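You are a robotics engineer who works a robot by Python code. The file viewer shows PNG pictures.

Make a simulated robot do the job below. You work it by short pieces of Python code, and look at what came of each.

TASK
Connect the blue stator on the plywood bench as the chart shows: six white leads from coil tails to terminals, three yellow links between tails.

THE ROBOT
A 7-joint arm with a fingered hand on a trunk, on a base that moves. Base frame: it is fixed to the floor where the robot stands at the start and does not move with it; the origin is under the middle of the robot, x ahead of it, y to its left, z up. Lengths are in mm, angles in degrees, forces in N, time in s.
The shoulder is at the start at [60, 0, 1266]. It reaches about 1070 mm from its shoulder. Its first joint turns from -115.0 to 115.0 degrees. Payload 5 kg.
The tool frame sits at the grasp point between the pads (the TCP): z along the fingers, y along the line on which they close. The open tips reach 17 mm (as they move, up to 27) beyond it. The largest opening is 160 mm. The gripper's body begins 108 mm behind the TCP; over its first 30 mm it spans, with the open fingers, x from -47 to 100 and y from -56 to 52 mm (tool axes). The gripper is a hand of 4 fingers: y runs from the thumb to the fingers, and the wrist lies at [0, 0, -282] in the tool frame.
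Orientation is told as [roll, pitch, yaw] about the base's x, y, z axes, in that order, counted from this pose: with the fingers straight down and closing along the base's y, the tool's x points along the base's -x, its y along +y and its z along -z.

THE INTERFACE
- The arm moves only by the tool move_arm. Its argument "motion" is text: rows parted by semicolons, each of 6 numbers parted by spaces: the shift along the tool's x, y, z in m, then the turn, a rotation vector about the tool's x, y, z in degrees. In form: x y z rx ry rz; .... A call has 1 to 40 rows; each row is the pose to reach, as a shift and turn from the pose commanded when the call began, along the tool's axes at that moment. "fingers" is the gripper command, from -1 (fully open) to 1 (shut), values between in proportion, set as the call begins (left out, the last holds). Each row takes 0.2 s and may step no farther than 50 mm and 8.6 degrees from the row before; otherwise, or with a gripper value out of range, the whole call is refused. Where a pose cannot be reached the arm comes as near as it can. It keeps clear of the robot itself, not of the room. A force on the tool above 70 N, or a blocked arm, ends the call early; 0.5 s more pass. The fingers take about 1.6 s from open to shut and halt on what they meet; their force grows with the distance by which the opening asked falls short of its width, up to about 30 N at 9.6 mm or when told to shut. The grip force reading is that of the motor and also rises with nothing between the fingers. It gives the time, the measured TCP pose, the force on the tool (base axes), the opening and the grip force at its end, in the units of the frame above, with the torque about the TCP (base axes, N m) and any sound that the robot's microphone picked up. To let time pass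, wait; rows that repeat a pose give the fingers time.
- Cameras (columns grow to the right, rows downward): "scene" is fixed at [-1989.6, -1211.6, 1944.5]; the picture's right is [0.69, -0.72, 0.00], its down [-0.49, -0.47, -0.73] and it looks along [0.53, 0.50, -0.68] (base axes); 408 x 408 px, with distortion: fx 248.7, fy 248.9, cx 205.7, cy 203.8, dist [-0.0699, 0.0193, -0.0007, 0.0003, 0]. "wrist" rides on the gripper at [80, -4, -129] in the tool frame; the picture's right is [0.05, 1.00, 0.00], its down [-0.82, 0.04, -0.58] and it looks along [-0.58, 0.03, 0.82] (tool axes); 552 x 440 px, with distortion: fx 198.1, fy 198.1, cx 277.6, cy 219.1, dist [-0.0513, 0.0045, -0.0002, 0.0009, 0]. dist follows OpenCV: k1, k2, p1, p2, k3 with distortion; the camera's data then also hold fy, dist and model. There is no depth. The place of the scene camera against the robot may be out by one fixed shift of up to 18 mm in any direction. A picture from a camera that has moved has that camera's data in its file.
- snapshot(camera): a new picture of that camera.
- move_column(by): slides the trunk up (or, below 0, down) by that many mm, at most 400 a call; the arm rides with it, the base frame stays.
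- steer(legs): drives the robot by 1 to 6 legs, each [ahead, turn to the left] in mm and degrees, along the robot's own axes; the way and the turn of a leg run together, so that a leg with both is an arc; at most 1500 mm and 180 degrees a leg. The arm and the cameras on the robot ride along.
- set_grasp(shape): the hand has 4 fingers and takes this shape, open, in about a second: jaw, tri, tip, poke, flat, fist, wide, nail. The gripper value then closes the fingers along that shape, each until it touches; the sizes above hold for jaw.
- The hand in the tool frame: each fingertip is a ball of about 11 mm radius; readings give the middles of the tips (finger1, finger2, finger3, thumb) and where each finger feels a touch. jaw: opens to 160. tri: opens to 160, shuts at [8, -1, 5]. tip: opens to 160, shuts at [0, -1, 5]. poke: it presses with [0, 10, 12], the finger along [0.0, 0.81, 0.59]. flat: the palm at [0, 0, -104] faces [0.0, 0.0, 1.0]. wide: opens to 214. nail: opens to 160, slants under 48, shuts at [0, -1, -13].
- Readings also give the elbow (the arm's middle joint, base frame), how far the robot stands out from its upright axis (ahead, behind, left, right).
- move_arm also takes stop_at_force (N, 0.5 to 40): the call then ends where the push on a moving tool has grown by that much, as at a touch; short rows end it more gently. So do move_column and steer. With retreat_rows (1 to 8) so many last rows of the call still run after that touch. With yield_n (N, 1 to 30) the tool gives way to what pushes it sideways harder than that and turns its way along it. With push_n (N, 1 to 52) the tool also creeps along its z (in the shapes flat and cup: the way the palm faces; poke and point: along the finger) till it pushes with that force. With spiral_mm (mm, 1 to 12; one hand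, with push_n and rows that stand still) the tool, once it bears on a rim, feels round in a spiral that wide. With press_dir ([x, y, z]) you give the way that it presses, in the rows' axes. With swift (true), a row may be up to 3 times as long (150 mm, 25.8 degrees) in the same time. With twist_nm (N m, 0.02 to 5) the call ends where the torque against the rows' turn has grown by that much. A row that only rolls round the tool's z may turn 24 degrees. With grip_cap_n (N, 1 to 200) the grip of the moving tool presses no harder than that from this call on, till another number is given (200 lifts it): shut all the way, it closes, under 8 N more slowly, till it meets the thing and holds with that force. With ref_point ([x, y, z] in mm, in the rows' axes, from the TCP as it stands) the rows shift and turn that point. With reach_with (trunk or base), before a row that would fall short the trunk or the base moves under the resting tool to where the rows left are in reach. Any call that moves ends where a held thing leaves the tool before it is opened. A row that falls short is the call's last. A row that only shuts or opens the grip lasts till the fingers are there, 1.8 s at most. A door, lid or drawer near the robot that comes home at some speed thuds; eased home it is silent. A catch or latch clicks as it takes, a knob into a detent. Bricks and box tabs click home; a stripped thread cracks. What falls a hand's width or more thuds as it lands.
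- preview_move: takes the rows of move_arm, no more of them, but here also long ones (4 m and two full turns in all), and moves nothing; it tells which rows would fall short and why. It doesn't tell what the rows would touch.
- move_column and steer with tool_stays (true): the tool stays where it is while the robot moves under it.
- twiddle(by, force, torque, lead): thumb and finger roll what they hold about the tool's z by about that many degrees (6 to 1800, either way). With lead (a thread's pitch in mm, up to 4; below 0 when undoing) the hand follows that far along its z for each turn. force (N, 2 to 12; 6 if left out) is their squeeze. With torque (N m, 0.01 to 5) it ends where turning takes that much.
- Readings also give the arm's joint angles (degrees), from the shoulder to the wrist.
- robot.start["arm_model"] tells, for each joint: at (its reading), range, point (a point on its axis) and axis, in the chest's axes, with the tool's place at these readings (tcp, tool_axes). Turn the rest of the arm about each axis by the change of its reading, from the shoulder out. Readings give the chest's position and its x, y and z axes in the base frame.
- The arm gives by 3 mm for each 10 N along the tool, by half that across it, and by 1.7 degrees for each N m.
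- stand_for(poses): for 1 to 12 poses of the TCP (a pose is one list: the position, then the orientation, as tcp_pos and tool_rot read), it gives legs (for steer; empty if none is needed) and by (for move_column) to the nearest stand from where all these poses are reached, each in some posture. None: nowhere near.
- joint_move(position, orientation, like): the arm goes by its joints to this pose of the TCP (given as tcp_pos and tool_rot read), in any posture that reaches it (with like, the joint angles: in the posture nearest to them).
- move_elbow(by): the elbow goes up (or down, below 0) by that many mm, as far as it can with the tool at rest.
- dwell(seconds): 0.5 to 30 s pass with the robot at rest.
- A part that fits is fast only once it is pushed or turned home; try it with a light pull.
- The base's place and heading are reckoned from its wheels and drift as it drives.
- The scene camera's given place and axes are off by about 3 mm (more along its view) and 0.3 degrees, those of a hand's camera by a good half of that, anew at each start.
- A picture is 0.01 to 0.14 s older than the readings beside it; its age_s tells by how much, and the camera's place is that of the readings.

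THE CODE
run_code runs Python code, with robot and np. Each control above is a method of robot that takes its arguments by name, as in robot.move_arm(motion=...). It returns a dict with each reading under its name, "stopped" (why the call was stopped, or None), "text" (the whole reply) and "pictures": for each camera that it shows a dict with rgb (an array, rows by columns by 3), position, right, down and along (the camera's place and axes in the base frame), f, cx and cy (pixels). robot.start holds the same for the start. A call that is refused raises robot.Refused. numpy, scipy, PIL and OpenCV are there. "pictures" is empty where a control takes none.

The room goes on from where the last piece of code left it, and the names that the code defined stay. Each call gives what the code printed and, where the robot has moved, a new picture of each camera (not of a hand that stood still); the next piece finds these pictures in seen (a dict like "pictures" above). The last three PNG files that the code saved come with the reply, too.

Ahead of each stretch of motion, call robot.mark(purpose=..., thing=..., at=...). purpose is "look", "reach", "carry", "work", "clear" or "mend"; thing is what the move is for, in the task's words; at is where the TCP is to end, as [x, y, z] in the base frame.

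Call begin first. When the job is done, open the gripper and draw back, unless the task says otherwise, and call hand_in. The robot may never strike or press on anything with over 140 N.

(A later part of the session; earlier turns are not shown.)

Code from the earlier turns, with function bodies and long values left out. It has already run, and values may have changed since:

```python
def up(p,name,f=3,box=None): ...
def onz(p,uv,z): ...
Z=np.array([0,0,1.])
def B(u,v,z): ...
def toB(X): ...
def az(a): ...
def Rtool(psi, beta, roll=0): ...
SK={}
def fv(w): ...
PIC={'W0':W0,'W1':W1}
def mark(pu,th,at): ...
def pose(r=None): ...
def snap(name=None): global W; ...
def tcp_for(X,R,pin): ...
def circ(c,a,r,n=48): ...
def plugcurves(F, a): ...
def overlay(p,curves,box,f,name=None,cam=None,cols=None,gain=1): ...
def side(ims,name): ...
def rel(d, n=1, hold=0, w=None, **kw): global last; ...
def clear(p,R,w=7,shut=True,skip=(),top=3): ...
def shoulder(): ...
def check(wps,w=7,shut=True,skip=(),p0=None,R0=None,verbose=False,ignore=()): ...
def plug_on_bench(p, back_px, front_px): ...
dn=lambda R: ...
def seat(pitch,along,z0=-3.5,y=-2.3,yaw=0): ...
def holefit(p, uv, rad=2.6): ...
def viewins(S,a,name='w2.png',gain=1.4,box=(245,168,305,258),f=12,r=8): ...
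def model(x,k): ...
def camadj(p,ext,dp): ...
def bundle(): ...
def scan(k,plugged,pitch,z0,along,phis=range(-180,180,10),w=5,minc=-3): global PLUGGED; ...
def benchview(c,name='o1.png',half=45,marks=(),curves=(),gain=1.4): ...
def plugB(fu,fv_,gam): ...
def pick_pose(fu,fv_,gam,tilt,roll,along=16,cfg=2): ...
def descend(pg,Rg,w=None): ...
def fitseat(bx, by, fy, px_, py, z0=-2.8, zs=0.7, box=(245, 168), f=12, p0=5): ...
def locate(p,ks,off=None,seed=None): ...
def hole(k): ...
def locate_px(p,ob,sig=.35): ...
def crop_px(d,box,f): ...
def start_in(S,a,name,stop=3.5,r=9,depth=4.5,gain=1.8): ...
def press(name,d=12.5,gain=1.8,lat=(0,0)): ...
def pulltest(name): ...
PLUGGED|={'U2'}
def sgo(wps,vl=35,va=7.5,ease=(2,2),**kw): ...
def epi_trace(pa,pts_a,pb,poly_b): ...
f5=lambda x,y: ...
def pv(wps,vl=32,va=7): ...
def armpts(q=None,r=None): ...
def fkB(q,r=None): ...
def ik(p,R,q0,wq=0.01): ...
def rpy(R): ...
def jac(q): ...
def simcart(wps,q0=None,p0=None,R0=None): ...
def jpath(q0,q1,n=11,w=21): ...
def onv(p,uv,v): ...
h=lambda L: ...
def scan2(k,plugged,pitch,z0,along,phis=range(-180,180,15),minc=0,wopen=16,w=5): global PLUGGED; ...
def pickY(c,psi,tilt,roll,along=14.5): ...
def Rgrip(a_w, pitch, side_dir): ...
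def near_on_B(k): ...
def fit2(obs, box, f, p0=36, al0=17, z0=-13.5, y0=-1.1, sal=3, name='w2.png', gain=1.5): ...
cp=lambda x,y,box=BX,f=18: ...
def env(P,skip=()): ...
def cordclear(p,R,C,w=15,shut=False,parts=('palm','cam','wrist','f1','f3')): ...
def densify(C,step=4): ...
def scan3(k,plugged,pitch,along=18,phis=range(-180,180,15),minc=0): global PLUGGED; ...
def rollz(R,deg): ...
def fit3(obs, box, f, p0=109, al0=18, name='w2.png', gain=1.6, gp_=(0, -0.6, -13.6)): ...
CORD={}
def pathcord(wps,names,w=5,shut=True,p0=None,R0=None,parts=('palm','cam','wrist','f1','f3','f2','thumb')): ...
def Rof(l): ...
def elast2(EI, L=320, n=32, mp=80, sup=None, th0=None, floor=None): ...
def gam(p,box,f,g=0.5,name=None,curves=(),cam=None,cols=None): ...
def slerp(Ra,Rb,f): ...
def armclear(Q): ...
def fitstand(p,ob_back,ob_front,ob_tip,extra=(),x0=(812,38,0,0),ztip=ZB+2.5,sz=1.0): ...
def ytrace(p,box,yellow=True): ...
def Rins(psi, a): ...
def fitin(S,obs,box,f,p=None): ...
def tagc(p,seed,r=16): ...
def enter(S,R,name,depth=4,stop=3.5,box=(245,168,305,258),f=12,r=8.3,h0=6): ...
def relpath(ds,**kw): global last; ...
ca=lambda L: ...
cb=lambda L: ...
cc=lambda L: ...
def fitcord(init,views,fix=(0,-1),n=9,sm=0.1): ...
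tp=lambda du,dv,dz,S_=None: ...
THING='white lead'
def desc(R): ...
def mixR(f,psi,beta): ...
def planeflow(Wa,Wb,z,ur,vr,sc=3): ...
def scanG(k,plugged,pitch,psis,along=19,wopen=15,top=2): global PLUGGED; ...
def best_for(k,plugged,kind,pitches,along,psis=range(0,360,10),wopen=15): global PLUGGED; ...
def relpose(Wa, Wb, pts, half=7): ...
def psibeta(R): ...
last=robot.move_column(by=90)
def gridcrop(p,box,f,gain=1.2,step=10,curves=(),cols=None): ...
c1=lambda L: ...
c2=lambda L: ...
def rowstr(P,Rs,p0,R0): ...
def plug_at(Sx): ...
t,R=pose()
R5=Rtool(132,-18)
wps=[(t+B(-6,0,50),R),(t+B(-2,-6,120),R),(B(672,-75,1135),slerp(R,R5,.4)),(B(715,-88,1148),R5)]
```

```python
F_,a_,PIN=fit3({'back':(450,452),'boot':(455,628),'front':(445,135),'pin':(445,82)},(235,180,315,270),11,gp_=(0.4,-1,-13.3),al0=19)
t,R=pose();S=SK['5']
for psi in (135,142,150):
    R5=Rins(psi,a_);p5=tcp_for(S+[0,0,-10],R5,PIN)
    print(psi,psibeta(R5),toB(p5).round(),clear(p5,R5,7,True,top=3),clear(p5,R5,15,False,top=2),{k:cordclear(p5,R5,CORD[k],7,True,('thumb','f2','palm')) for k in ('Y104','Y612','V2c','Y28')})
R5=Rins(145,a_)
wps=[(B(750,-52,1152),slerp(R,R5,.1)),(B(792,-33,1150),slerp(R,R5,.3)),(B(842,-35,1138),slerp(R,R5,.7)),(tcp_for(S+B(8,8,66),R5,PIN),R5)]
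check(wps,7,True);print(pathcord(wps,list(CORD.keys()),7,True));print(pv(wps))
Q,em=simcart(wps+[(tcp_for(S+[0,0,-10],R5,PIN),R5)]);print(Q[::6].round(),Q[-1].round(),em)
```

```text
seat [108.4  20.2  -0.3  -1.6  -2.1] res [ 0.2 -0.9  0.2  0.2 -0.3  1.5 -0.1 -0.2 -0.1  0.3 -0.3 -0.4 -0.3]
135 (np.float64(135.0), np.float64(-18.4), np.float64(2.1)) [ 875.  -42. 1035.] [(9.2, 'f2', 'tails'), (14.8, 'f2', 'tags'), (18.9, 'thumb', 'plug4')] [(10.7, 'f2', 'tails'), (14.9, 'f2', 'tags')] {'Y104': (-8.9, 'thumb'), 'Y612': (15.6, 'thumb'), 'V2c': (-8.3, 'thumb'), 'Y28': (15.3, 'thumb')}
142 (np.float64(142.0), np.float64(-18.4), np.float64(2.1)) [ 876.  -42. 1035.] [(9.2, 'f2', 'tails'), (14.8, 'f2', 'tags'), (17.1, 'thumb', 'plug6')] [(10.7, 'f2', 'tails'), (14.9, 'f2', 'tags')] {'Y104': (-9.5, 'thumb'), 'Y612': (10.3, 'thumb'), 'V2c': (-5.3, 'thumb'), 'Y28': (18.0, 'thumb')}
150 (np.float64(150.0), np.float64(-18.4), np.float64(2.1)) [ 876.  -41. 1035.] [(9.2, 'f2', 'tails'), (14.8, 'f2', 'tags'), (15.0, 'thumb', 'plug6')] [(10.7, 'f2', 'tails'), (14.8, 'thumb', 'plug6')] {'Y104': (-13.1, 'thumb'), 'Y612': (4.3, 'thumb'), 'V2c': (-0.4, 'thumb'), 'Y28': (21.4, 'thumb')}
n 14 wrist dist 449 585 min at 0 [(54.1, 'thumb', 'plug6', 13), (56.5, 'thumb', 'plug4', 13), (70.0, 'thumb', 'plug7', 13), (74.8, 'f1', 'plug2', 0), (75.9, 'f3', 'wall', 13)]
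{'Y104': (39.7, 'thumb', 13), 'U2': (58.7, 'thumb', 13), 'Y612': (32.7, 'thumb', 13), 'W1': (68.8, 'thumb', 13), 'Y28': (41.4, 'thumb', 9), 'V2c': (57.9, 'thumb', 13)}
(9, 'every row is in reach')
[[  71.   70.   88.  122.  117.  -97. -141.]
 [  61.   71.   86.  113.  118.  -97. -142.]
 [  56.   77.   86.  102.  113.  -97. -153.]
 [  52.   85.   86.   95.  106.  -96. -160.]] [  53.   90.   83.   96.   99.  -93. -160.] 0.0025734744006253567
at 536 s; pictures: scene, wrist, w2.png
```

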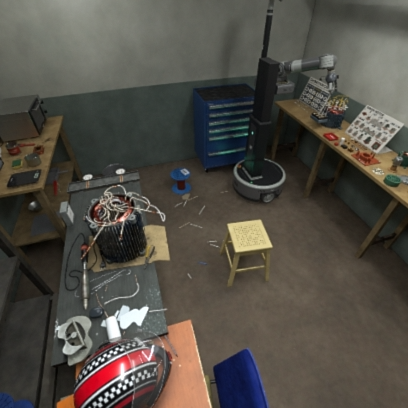

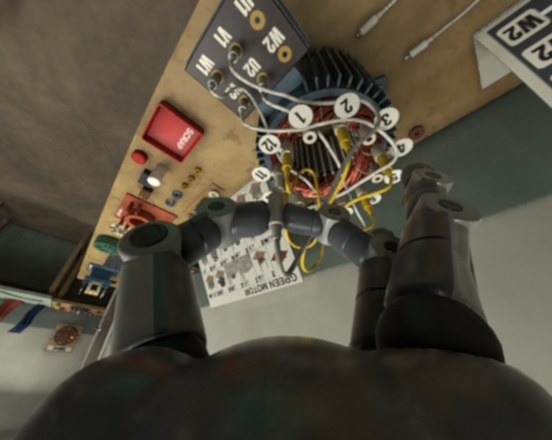

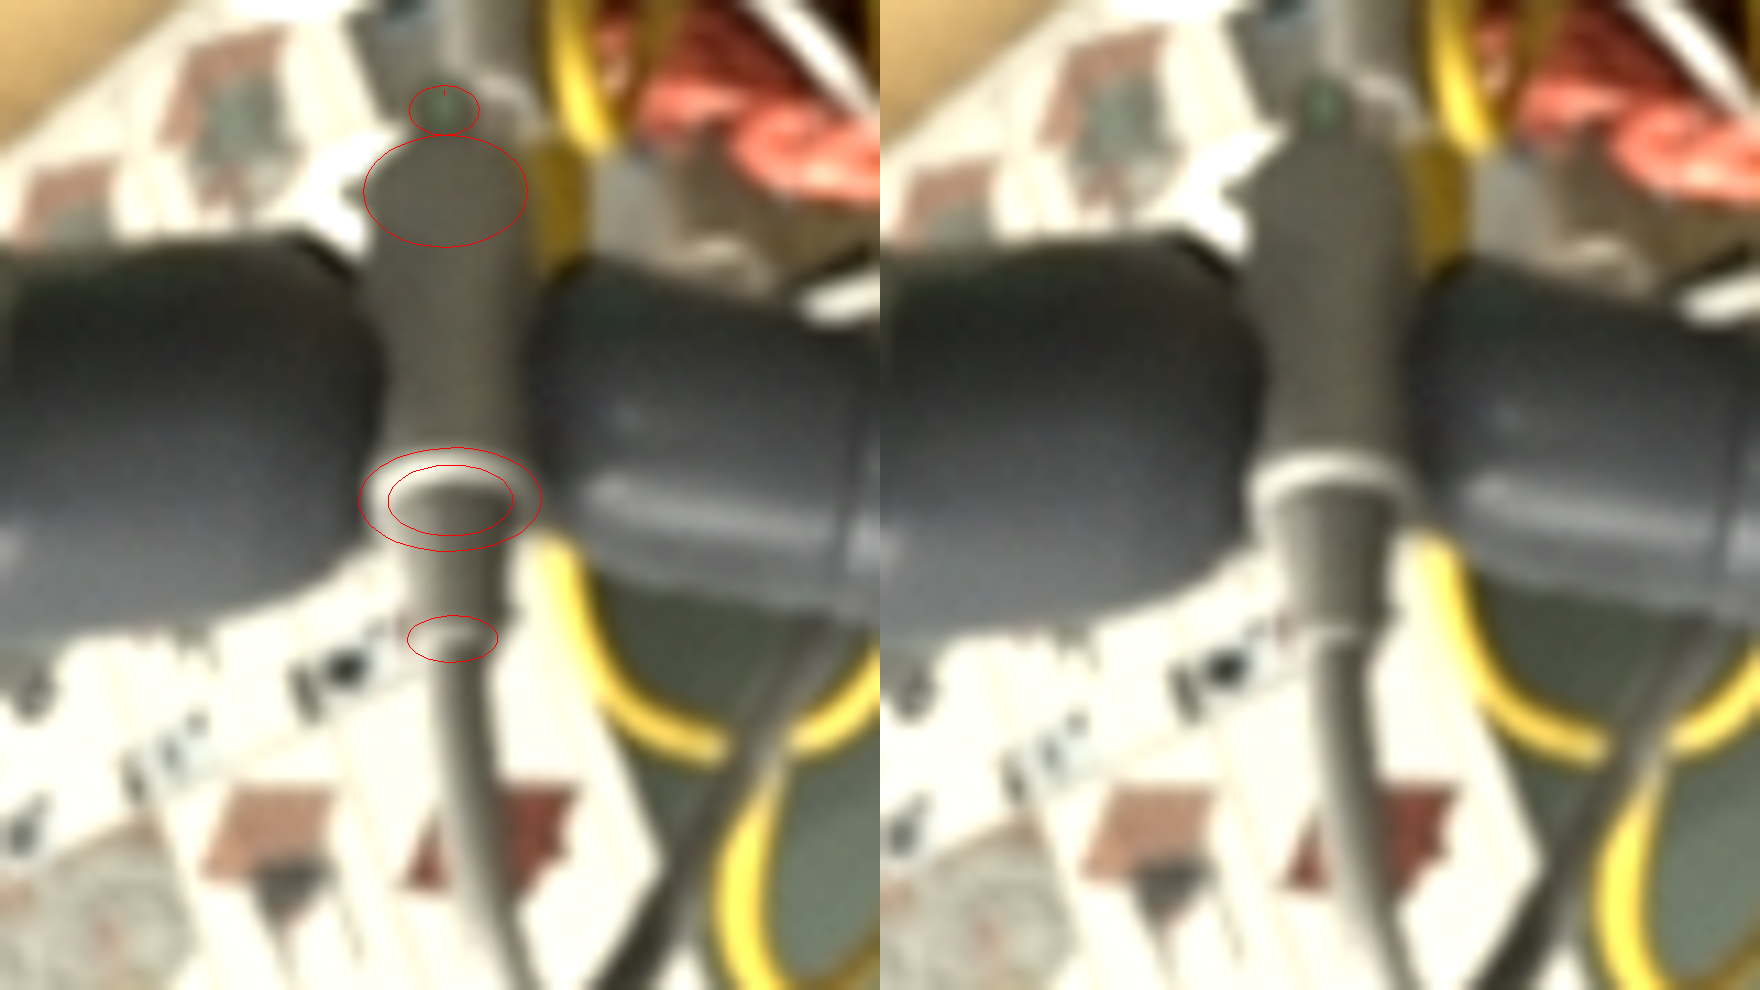

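```python
R5=Rins(143,a_)
wps=[(B(750,-52,1152),slerp(R,R5,.1)),(B(792,-33,1150),slerp(R,R5,.3)),(B(835,-33,1141),slerp(R,R5,.65)),(B(866,-36,1126),R5)]
sgo(wps,vl=15,va=3,fingers=1,grip_cap_n=24)
snap('g5_e');gridcrop(W,(170,20,400,290),4,gain=1.3).save('w1.png')
```

```text
t 539.0 tcpB [ 865.5  -36.3 1125.3] rot [2.0, -18.2, -67.3] F [-0.3 -0.1  0.5] w 5.8 g 23.7 stop None
  q [53.8, 79.2, 85.9, 98.1, 111.3, -96.1, -156.9] tips [0.6, 12.8, -12.0] [-0.1, -15.8, -14.6]
  rows 14 err [-0.5 -0.3 -0.7] [ 0.07  0.23 -0.17]
   ['touch: [-, [0.7, 4.5, -12.2], -, [1.5, -6.2, -13.5]]', "joints allow a turn about the tool's z of: [360.0, -20.0]"]
  snap g5_e tcp [ 864.8  -35.3 1124.6]
at 539 s; pictures: scene, wrist, w1.png
```

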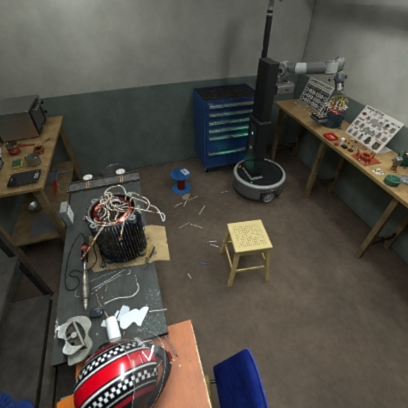

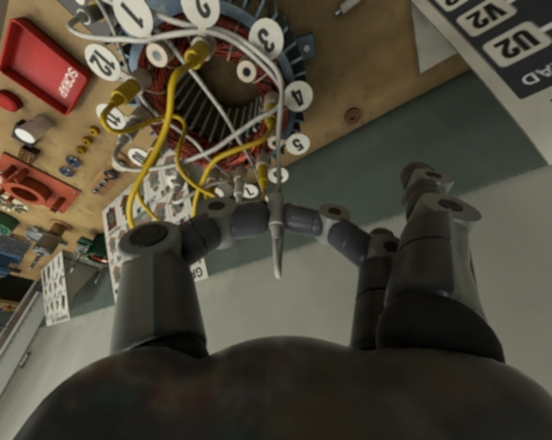

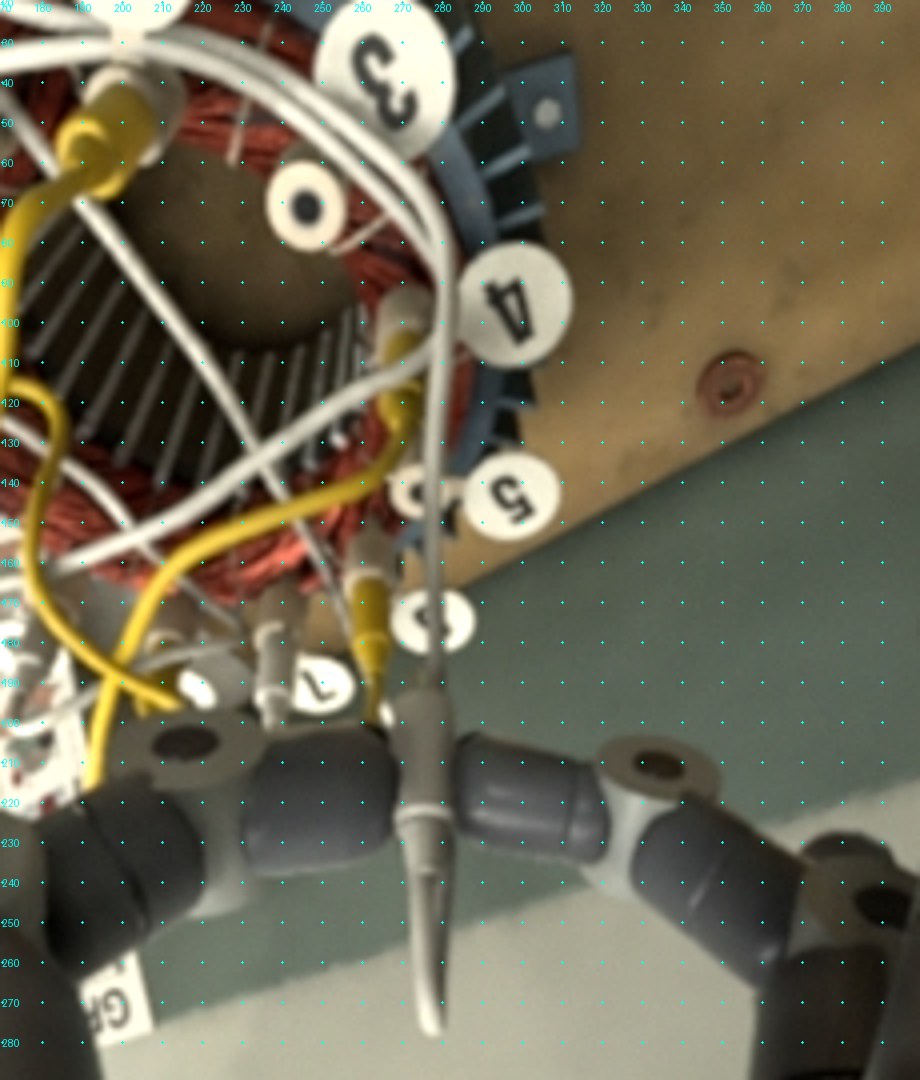

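```python
wps=[(tcp_for(B(874,-31,1090),R5,PIN),R5),(tcp_for(B(885,-25,1068),R5,PIN),R5),(tcp_for(B(886,-25,1050),R5,PIN),R5)]
check(wps,7,True);print(pathcord(wps,['Y104','Y612','V2c'],7,True))
sgo(wps,vl=9,ease=(1,1),fingers=1,grip_cap_n=24)
snap('g5_f');gridcrop(W,(190,70,370,290),5,gain=1.4).save('w1.png')
```

```text
n 5 wrist dist 577 593 min at 0 [(22.2, 'thumb', 'plug6', 4), (26.5, 'thumb', 'plug4', 4), (41.7, 'thumb', 'tails', 4), (47.5, 'f2', 'tags', 4), (48.4, 'thumb', 'plug7', 4)]
{'Y104': (14.7, 'thumb', 4), 'Y612': (17.6, 'thumb', 4), 'V2c': (28.4, 'thumb', 4)}
t 541.3 tcpB [ 892.4  -27.  1070.3] rot [2.1, -18.7, -66.9] F [-0.6 -0.3 -0.1] w 5.8 g 24.0 stop None
  q [49.8, 84.7, 82.6, 93.2, 104.1, -92.8, -158.4] tips [0.6, 12.8, -12.0] [-0.1, -15.8, -14.6]
  rows 9 err [ 1.7 -1.1  2.6] [-0.35 -0.05  0.26]
   ['touch: [-, [1.1, 5.9, -11.3], -, [1.0, -6.7, -14.6]]', "joints allow a turn about the tool's z of: [360.0, -10.0]"]
  snap g5_f tcp [ 890.6  -26.  1069.4]
at 541 s; pictures: scene, wrist, w1.png
```

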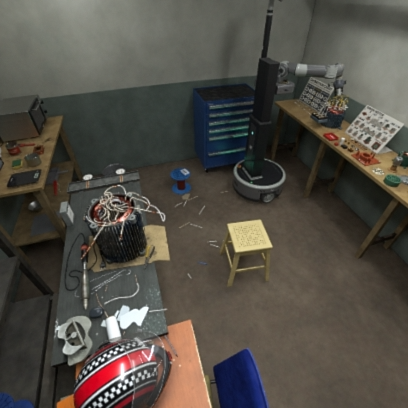

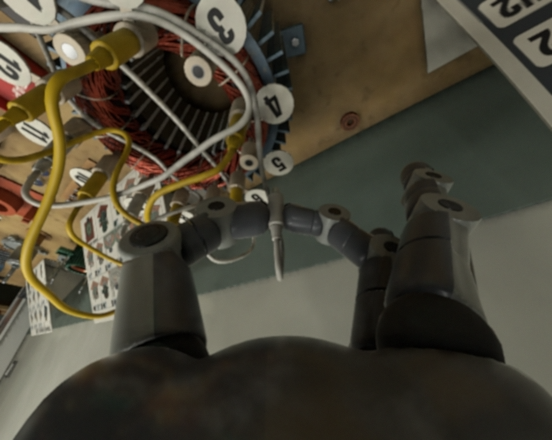

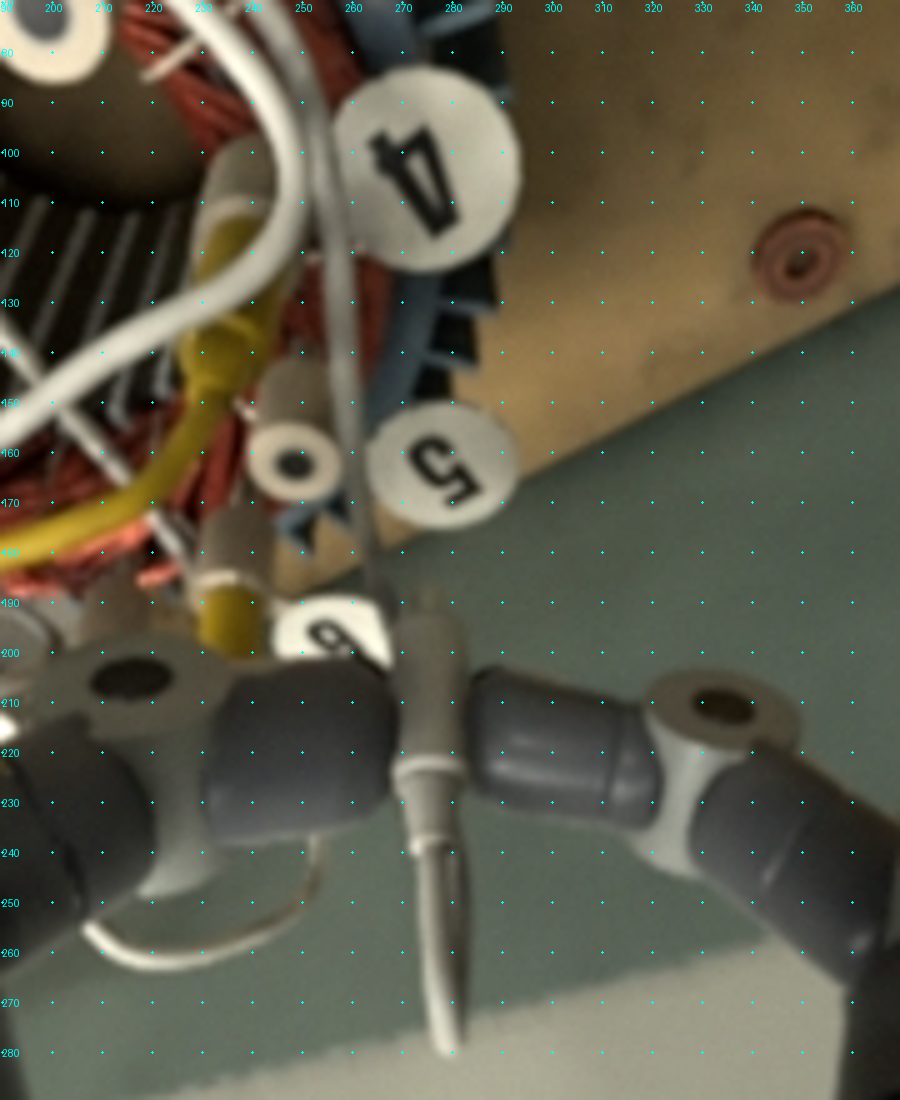

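```python
LOC,ob=locate(W,['5','3']);S=hole('5');print(toB(S))
t,R=pose()
sgo([(tcp_for(S+B(13,13,8),R,PIN),R)],vl=6,ease=(1,1),fingers=1,grip_cap_n=24)
snap('g5_g');gridcrop(W,(190,70,370,290),5,gain=1.4).save('w1.png')
```

```text
shift [-0.3 -0.9 -2.8] [ 0.01  0.01 -0.01] res {'5': [0.1, 0.1], '3': [-0.0, -0.0]}
[ 870.46358428  -41.72180769 1024.30801935]
t 542.8 tcpB [ 889.2  -31.2 1050.4] rot [2.1, -18.7, -67.0] F [-0.3 -0.1 -0.1] w 5.8 g 24.0 stop None
  q [50.3, 85.9, 81.3, 93.6, 102.0, -91.2, -158.7] tips [0.6, 12.8, -12.0] [-0.1, -15.8, -14.6]
  rows 5 err [ 1.1 -1.6  0.3] [-0.11  0.05 -0.11]
   ['touch: [-, [0.9, 5.0, -11.8], -, [0.7, -5.7, -13.8]]', "joints allow a turn about the tool's z of: [360.0, -10.0]"]
  snap g5_g tcp [ 888.7  -30.2 1050.3]
at 543 s; pictures: scene, wrist, w1.png
```

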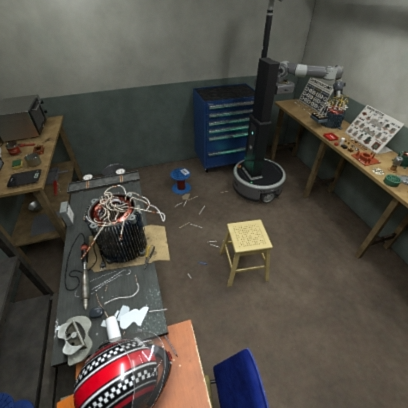

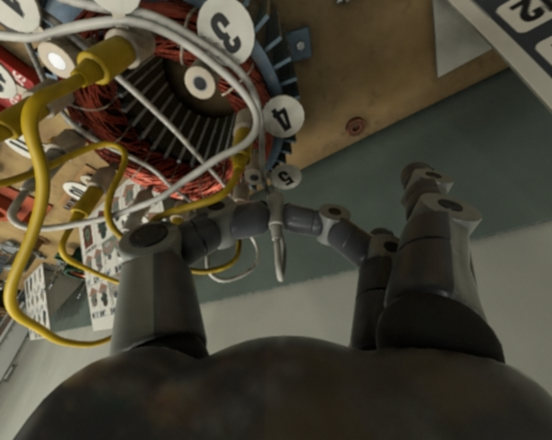

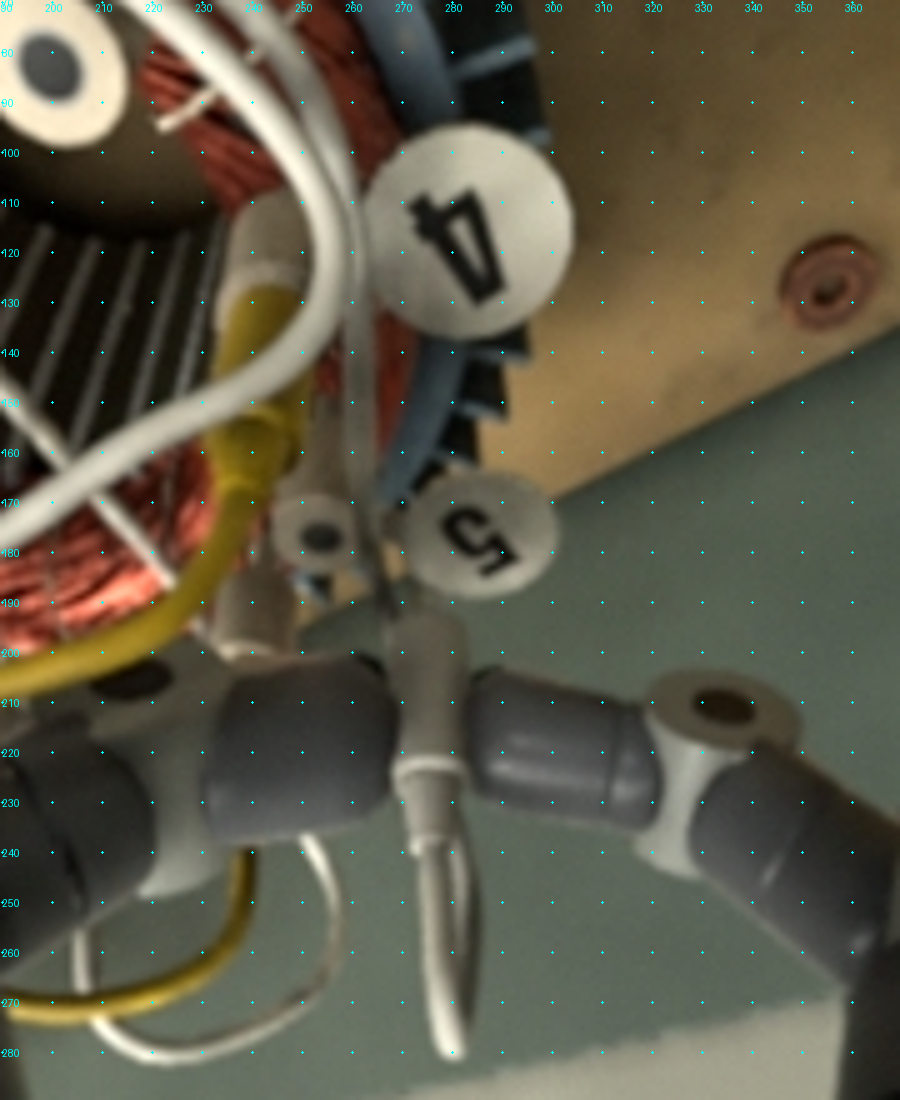

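```python
LOC,ob=locate(W,['5','3']);S=hole('5');print(toB(S))
R5=Rins(154,a_)
wps=[(tcp_for(S+B(9,9,8),slerp(R,R5,.7),PIN),slerp(R,R5,.7)),(tcp_for(S+B(0,0,6.5),R5,PIN),R5)]
print(pv(wps+[(tcp_for(S+B(0,0,-12),R5,PIN),R5)]));check(wps,7,True)
sgo(wps,vl=5,va=2.5,ease=(1,1),fingers=1,grip_cap_n=24)
snap('g5_h');gridcrop(W,(230,140,320,250),10,gain=1.6).save('w1.png')
```

```text
shift [ 1.2 -0.5 -3.4] [0.02 0.01 0.02] res {'5': [-0.0, 0.1], '3': [0.0, -0.1]}
[ 871.98220698  -41.20350917 1023.69723277]
(5, 'every row is in reach')
n 4 wrist dist 576 590 min at 3 [(12.2, 'thumb', 'plug6', 2), (22.0, 'f2', 'tails', 3), (23.8, 'f2', 'plug4', 3), (27.7, 'f2', 'tags', 3), (32.6, 'thumb', 'plug7', 3)]
t 544.6 tcpB [ 877.4  -41.8 1047.1] rot [2.0, -18.3, -56.3] F [-0.5  0.2  0.4] w 5.7 g 23.9 stop None
  q [54.7, 88.4, 83.4, 96.7, 100.4, -89.8, -171.2] tips [0.6, 12.8, -12.0] [-0.1, -15.8, -14.6]
  rows 7 err [ 0.7 -0.5 -0.8] [-0.06  0.18 -0.17]
   ['touch: [-, [1.1, 5.3, -11.8], -, [1.0, -5.3, -13.6]]', "joints allow a turn about the tool's z of: [360.0, 0.0]"]
  snap g5_h tcp [ 876.6  -41.1 1047.8]
at 545 s; pictures: scene, wrist, w1.png
```

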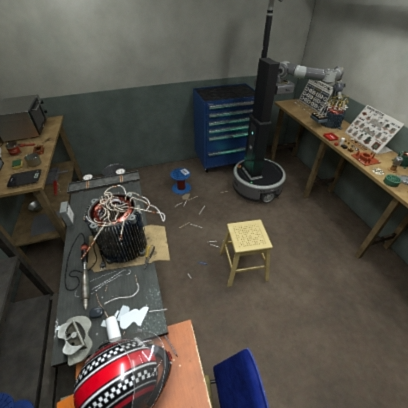

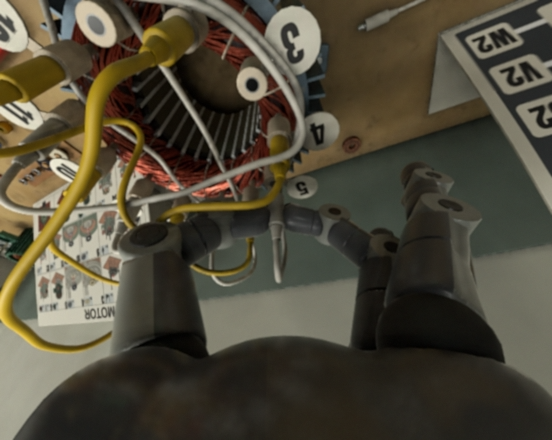

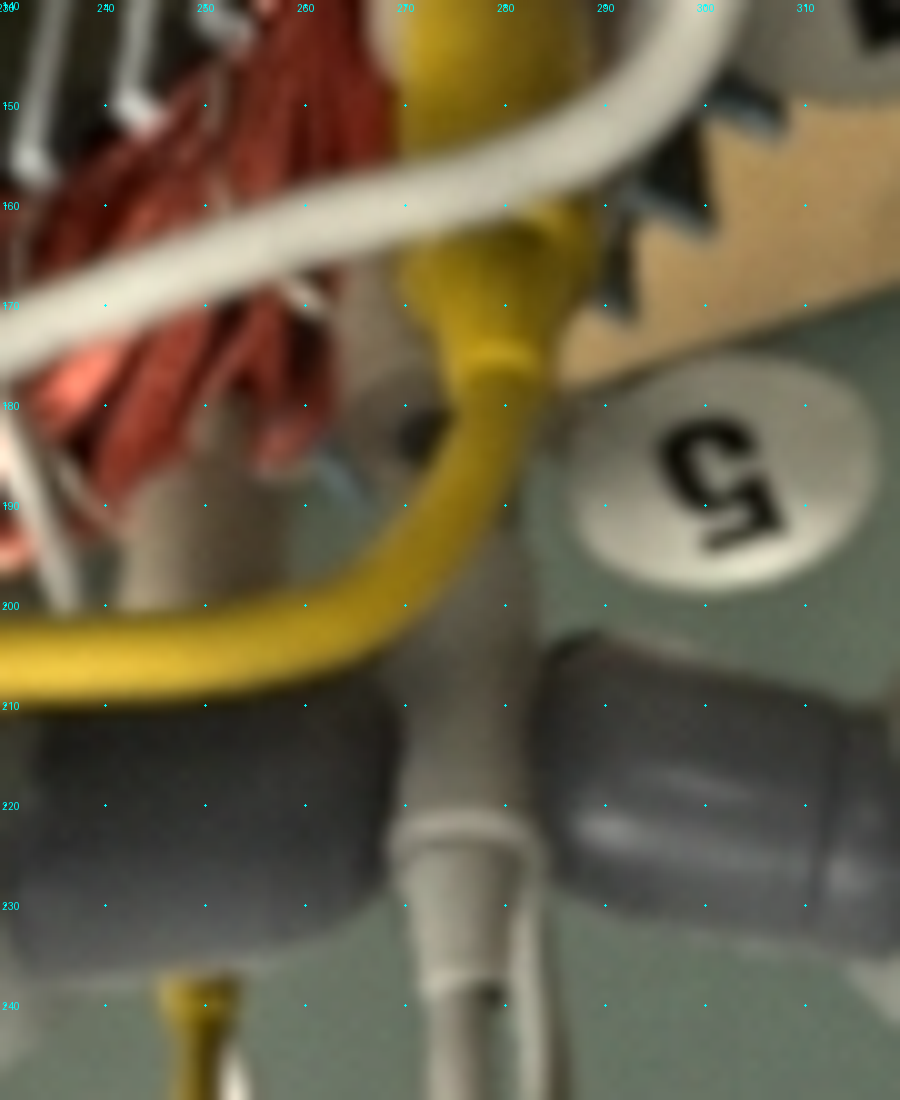

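```python
LOC,ob=locate(W,['3','1']);
t,R=pose()
S5=LOC['5'];print(toB(S5))
cv_=[circ(S5,Z,8.5),circ(S5,Z,2.8)]+plugcurves(t+R@F_,R@a_)
side([gam(W,(258,165,298,210),20,.6),gam(W,(258,165,298,210),20,.6,curves=cv_,cols=[(0,200,255)]*2+[(255,0,0)]*6)],'w2.png')
print('hole-pin',toB(S5-(t+R@PIN)).round(1))
```

```text
shift [-0.4 -1.2 -0.6] [-0.02  0.06  0.82] res {'3': [-0.1, 0.3], '1': [0.1, -0.2]}
[ 870.98422508  -40.6664376  1026.556272  ]
hole-pin [-0.8  0.5 -3.5]
at 545 s; pictures: w2.png
```

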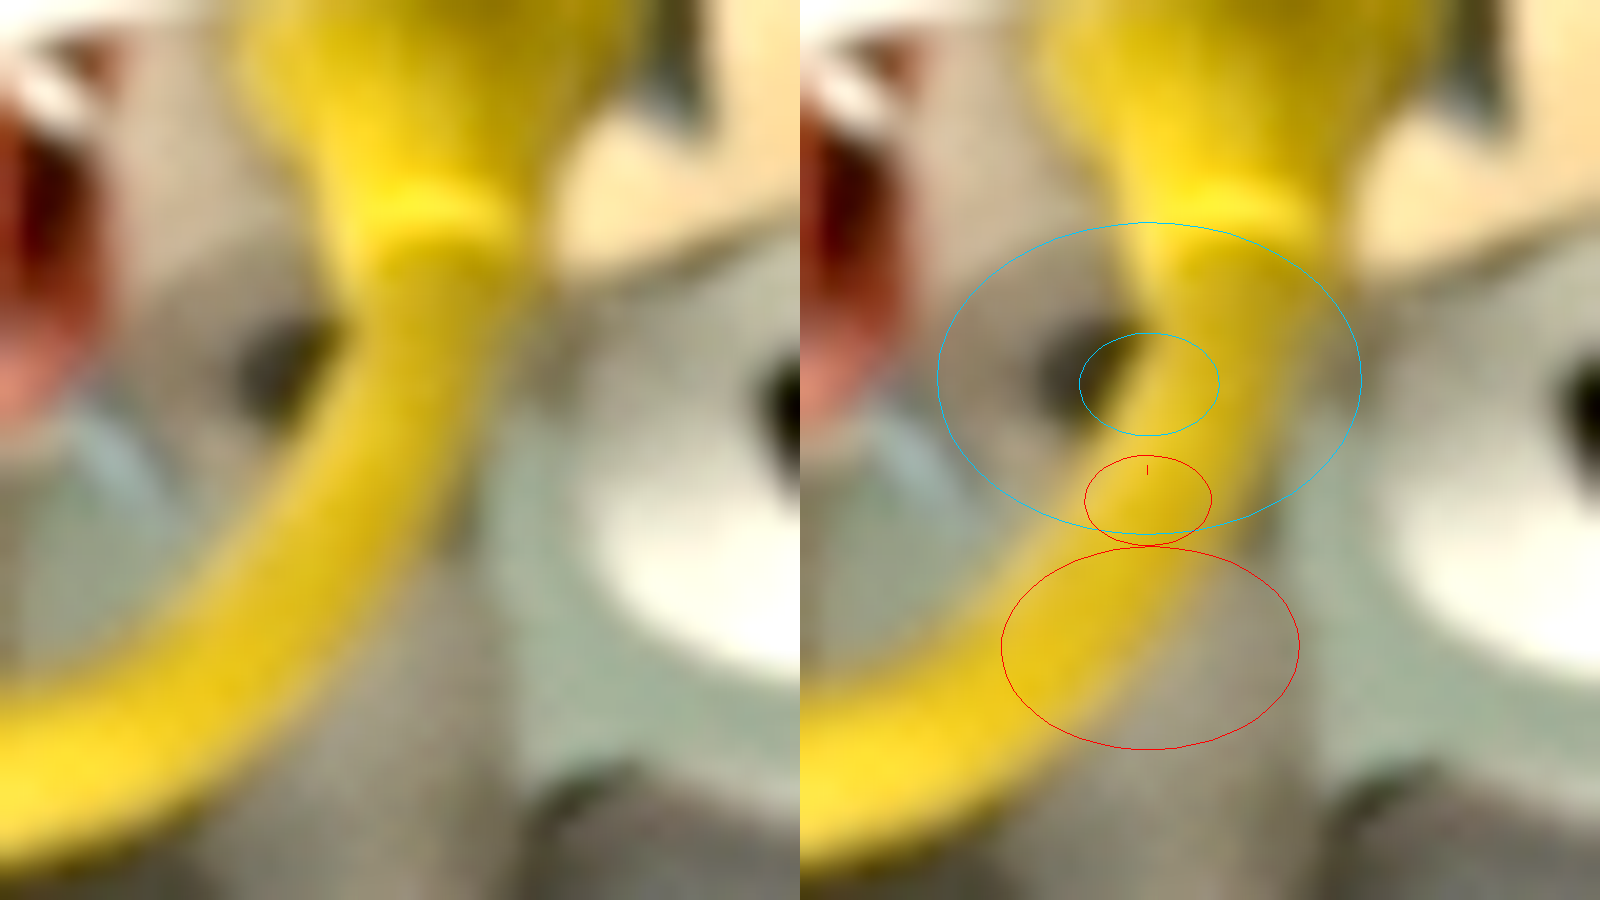

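```python
L3=locate_px(W,{'5':cp(308,376,(258,165),20),'3':ob['3']});S=L3['5'];print(toB(S),'hole-pin',toB(S-(t+R@PIN)).round(1))
for nm in ('g5_f','g5_g'):
    L_,o_=locate(PIC[nm],['5','3']);print(nm,toB(L_['5']-PIC[nm]['position']).round(1),toB(L_['5']).round(1))
```

```text
shift [ 0.  -0.9 -1.5] [-0.    0.01 -0.1 ] res {'5': [0.5, 0.0], '3': [-0.2, -0.0]}
[ 870.75793984  -41.95368353 1025.70687524] hole-pin [-1.1 -0.8 -4.4]
shift [-0.3 -0.9 -2.8] [ 0.01  0.01 -0.01] res {'5': [0.1, 0.1], '3': [-0.0, -0.0]}
g5_f [  78.2  -79.4 -140. ] [ 870.5  -41.7 1024.3]
shift [ 1.2 -0.5 -3.4] [0.02 0.01 0.02] res {'5': [-0.0, 0.1], '3': [0.0, -0.1]}
g5_g [  81.5  -74.7 -121.5] [ 872.   -41.2 1023.8]
at 545 s; pictures: none, as the robot has not moved
```

```python
S=onz(W,cp(308,376,(258,165),20),1025.1);d=S-(t+R@PIN);print(toB(d).round(1));dl=d*[1,1,0]
mark('work',THING,tcp_for(S+[0,0,-10],R,PIN))
relpath([dl+[0,0,-1.5],dl+[0,0,-3.5],dl+[0,0,-5.5],dl+[0,0,-7.5],dl+[0,0,-9.5]],stop_at_force=3.5,fingers=1,grip_cap_n=24)
snap('g5_i');t,R=pose();cv_=[circ(S,Z,8.5),circ(S,Z,2.8)]+plugcurves(t+R@F_,R@a_)
side([gam(W,(258,170,298,240),14,.6),gam(W,(258,170,298,240),14,.6,curves=cv_,cols=[(0,200,255)]*2+[(255,0,0)]*6)],'w2.png');print('hole-pin',toB(S-(t+R@PIN)).round(1))
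```

```text
[-0.7 -1.4 -5. ]
t 546.0 tcpB [ 877.3  -43.4 1040.7] rot [2.0, -18.4, -56.4] F [-0.1  1.1  2.4] w 5.6 g 24.1 stop None
  q [55.0, 88.8, 82.8, 96.7, 99.6, -89.2, -171.4] tips [0.6, 12.8, -12.0] [-0.1, -15.8, -14.6]
   ['touch: [-, [0.6, 5.9, -12.0], -, [1.4, -5.5, -14.8]]']
  snap g5_i tcp [ 875.9  -43.7 1040.5]
hole-pin [-0.   1.2  2.4]
at 546 s; pictures: scene, wrist, w2.png
```

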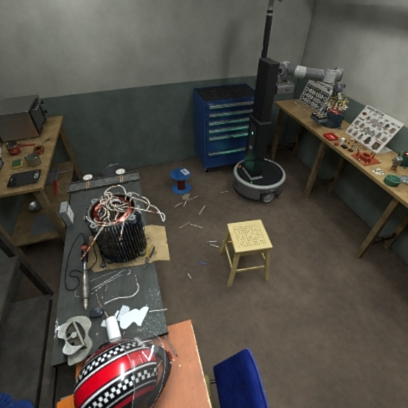

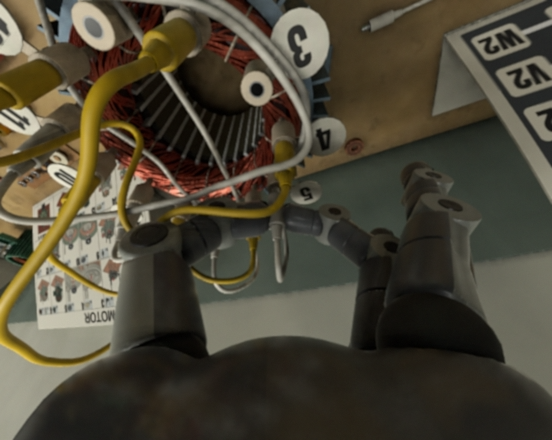

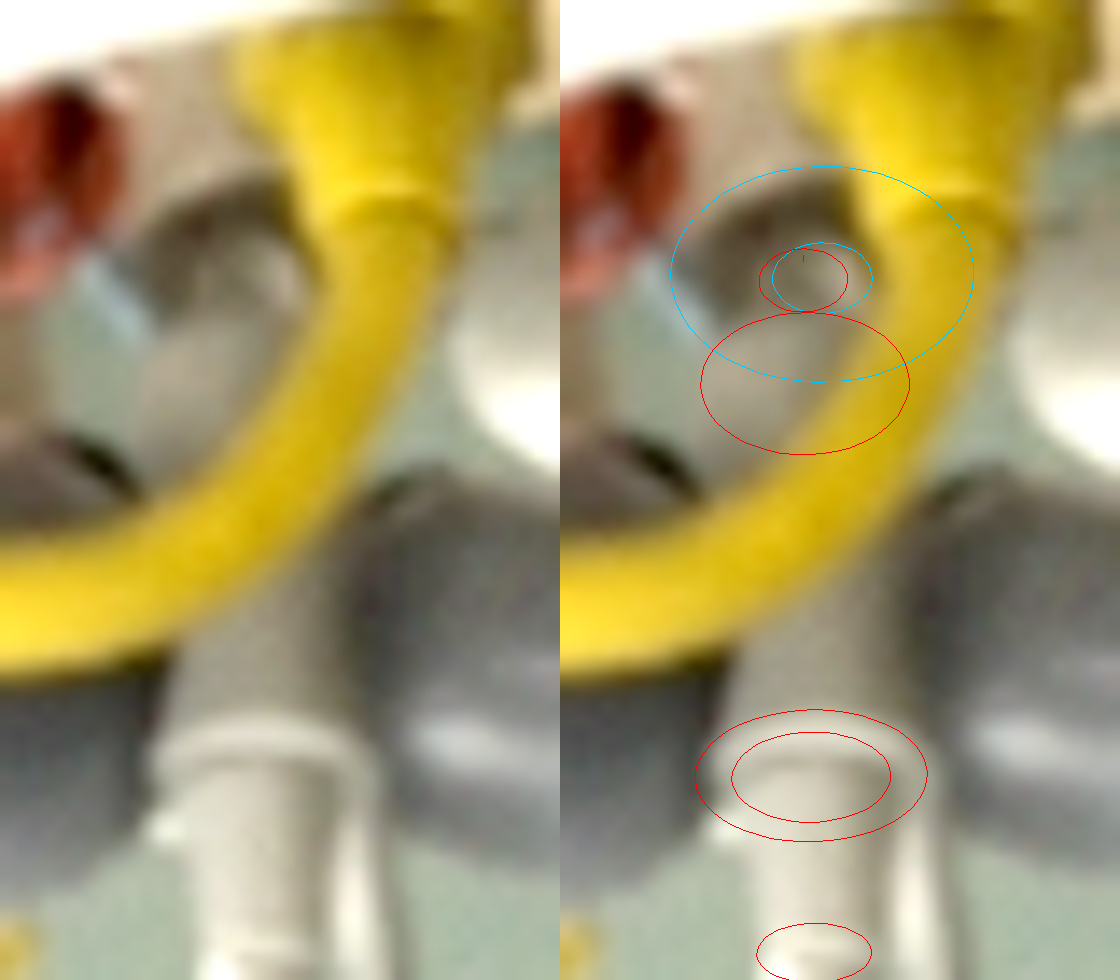

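```python
rel(B(0,0.8,-10.5)-az(154)*0.4,7,hold=2,stop_at_force=15,grip_cap_n=26,fingers=1)
snap('g5_j');t,R=pose();cv_=[circ(S,Z,8.5),circ(S,Z,2.8)]+plugcurves(t+R@F_,R@a_)
side([gam(W,(258,170,298,240),14,.6),gam(W,(258,170,298,240),14,.6,curves=cv_,cols=[(0,200,255)]*2+[(255,0,0)]*6)],'w2.png');print('hole-pin',toB(S-(t+R@PIN)).round(1))
```

```text
t 548.0 tcpB [ 876.9  -42.3 1035.6] rot [2.0, -18.5, -56.3] F [ 0.6  0.6 12.6] w 6.3 g 26.5 stop None
  q [54.8, 89.2, 82.3, 96.5, 98.8, -88.5, -171.5] tips [0.6, 12.8, -12.0] [0.8, -15.0, -14.4]
   ['mean force: [0.71, -0.04, 12.38]', 'touch: [-, [1.6, 5.8, -10.2], -, [1.9, -6.2, -10.7]]']
  snap g5_j tcp [ 876.4  -43.  1034.3]
hole-pin [-0.6  0.5  8.6]
at 548 s; pictures: scene, wrist, w2.png
```

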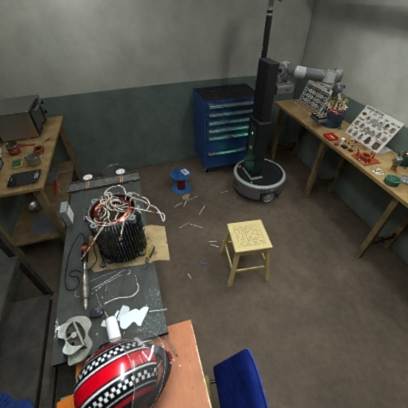

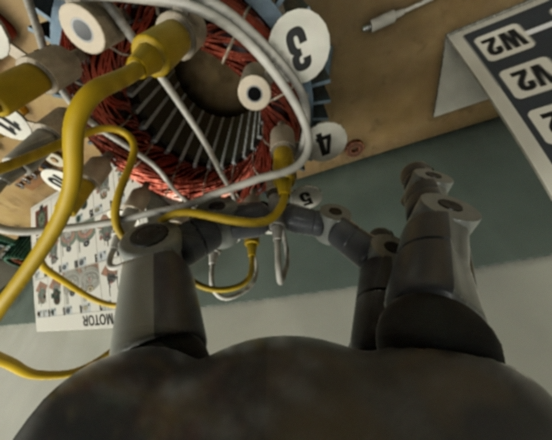

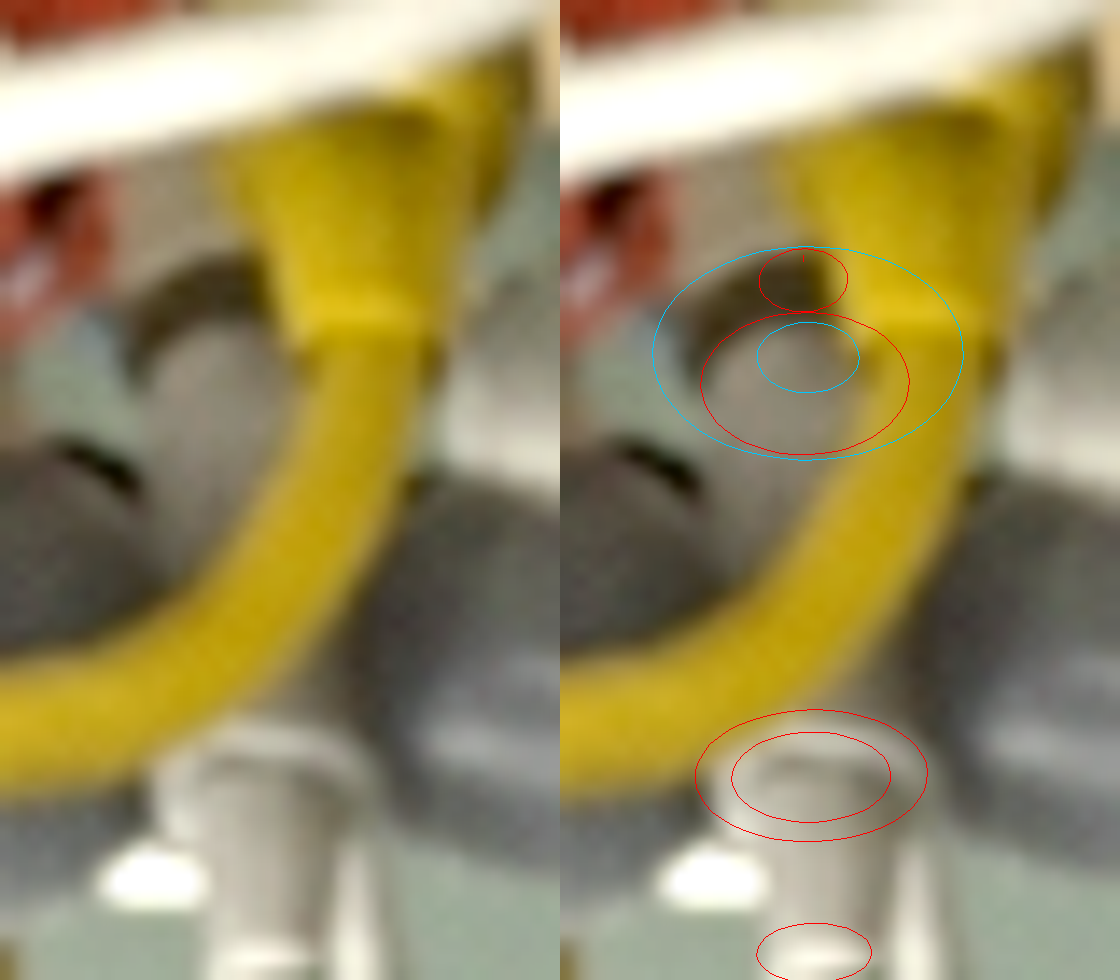

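```python
rel(B(0,0,-4.5),4,hold=2,stop_at_force=7,grip_cap_n=26,fingers=1)
snap('g5_k');t,R=pose();cv_=[circ(S,Z,8.5),circ(S,Z,2.8)]+plugcurves(t+R@F_,R@a_)
side([gam(W,(258,170,298,240),14,.6),gam(W,(258,170,298,240),14,.6,curves=cv_,cols=[(0,200,255)]*2+[(255,0,0)]*6)],'w2.png');print('hole-pin',toB(S-(t+R@PIN)).round(1))
```

```text
t 549.5 tcpB [ 877.3  -42.5 1035.6] rot [2.1, -18.6, -56.5] F [-0.6  0.1  8.4] w 6.9 g 26.4 stop stopped in row 5: the force on the tool changed by as much as was asked; the commanded pose now lies on the row's line, as far along as the tool got
  q [54.9, 90.2, 82.7, 96.5, 98.0, -89.0, -171.3] tips [-0.1, 12.3, -12.6] [0.8, -15.0, -14.4]
   ['touch: [-, [1.4, 6.4, -10.1], -, [1.6, -6.4, -12.2]]', "stopped in row 5: the force on the tool changed by as much as was asked; the commanded pose now lies on the row's line, as far along as the tool got"]
  snap g5_k tcp [ 876.8  -43.2 1034.1]
hole-pin [-1.   0.7  8.7]
at 550 s; pictures: scene, wrist, w2.png
```

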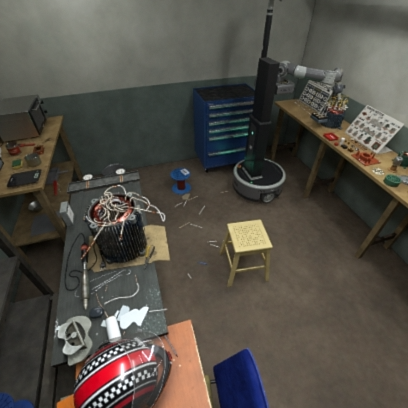

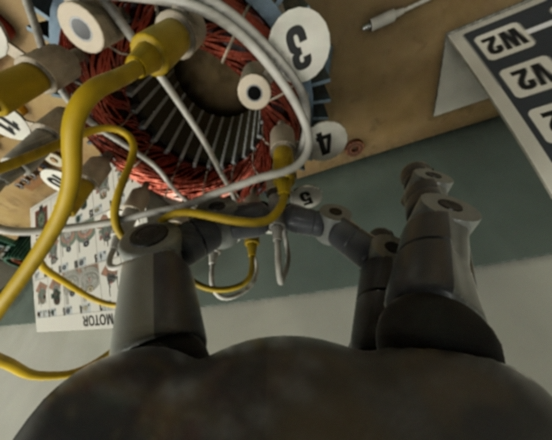

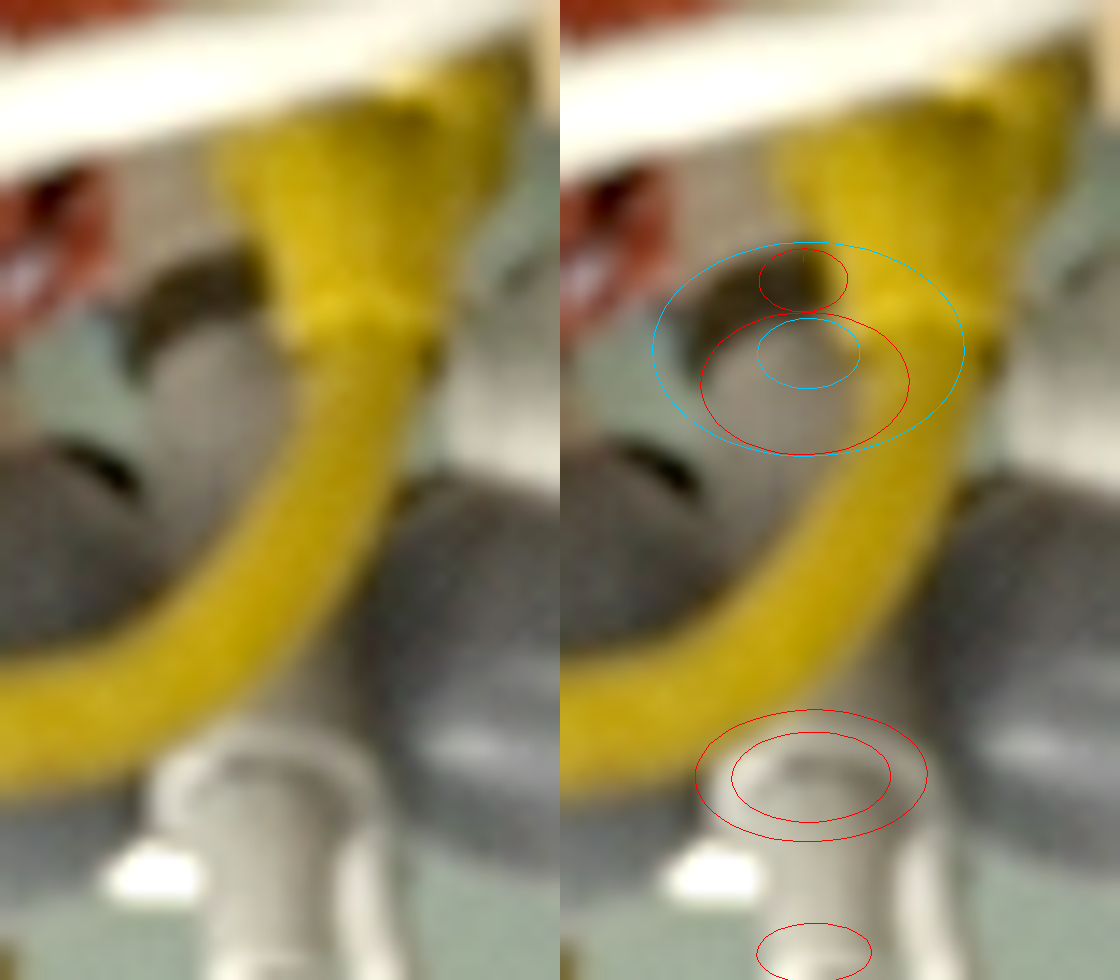

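```python
mark('mend',THING,tcp_for(S+B(8,11,-1),R,PIN))
rel(B(0,0,12.2),5,fingers=1,grip_cap_n=24)
snap('g5_l');t,R=pose();cv_=[circ(S,Z,7.5),circ(S,Z,2.8)]+plugcurves(t+R@F_,R@a_)
side([gam(W,(258,170,298,240),14,.6),gam(W,(258,170,298,240),14,.6,curves=cv_,cols=[(0,200,255)]*2+[(255,0,0)]*6)],'w2.png');print('hole-pin',toB(S-(t+R@PIN)).round(1))
```

```text
t 550.9 tcpB [ 879.4  -43.2 1043.6] rot [2.0, -18.5, -56.5] F [-0.1 -0.2 -0.2] w 5.6 g 24.4 stop None
  q [54.9, 89.0, 83.1, 96.6, 99.2, -89.3, -171.3] tips [0.1, 12.9, -11.9] [0.2, -15.9, -15.4]
   ['touch: [-, [1.5, 6.3, -12.7], -, [1.6, -6.4, -12.2]]']
  snap g5_l tcp [ 877.8  -43.1 1043.6]
hole-pin [-2.   0.6 -0.8]
at 551 s; pictures: scene, wrist, w2.png
```

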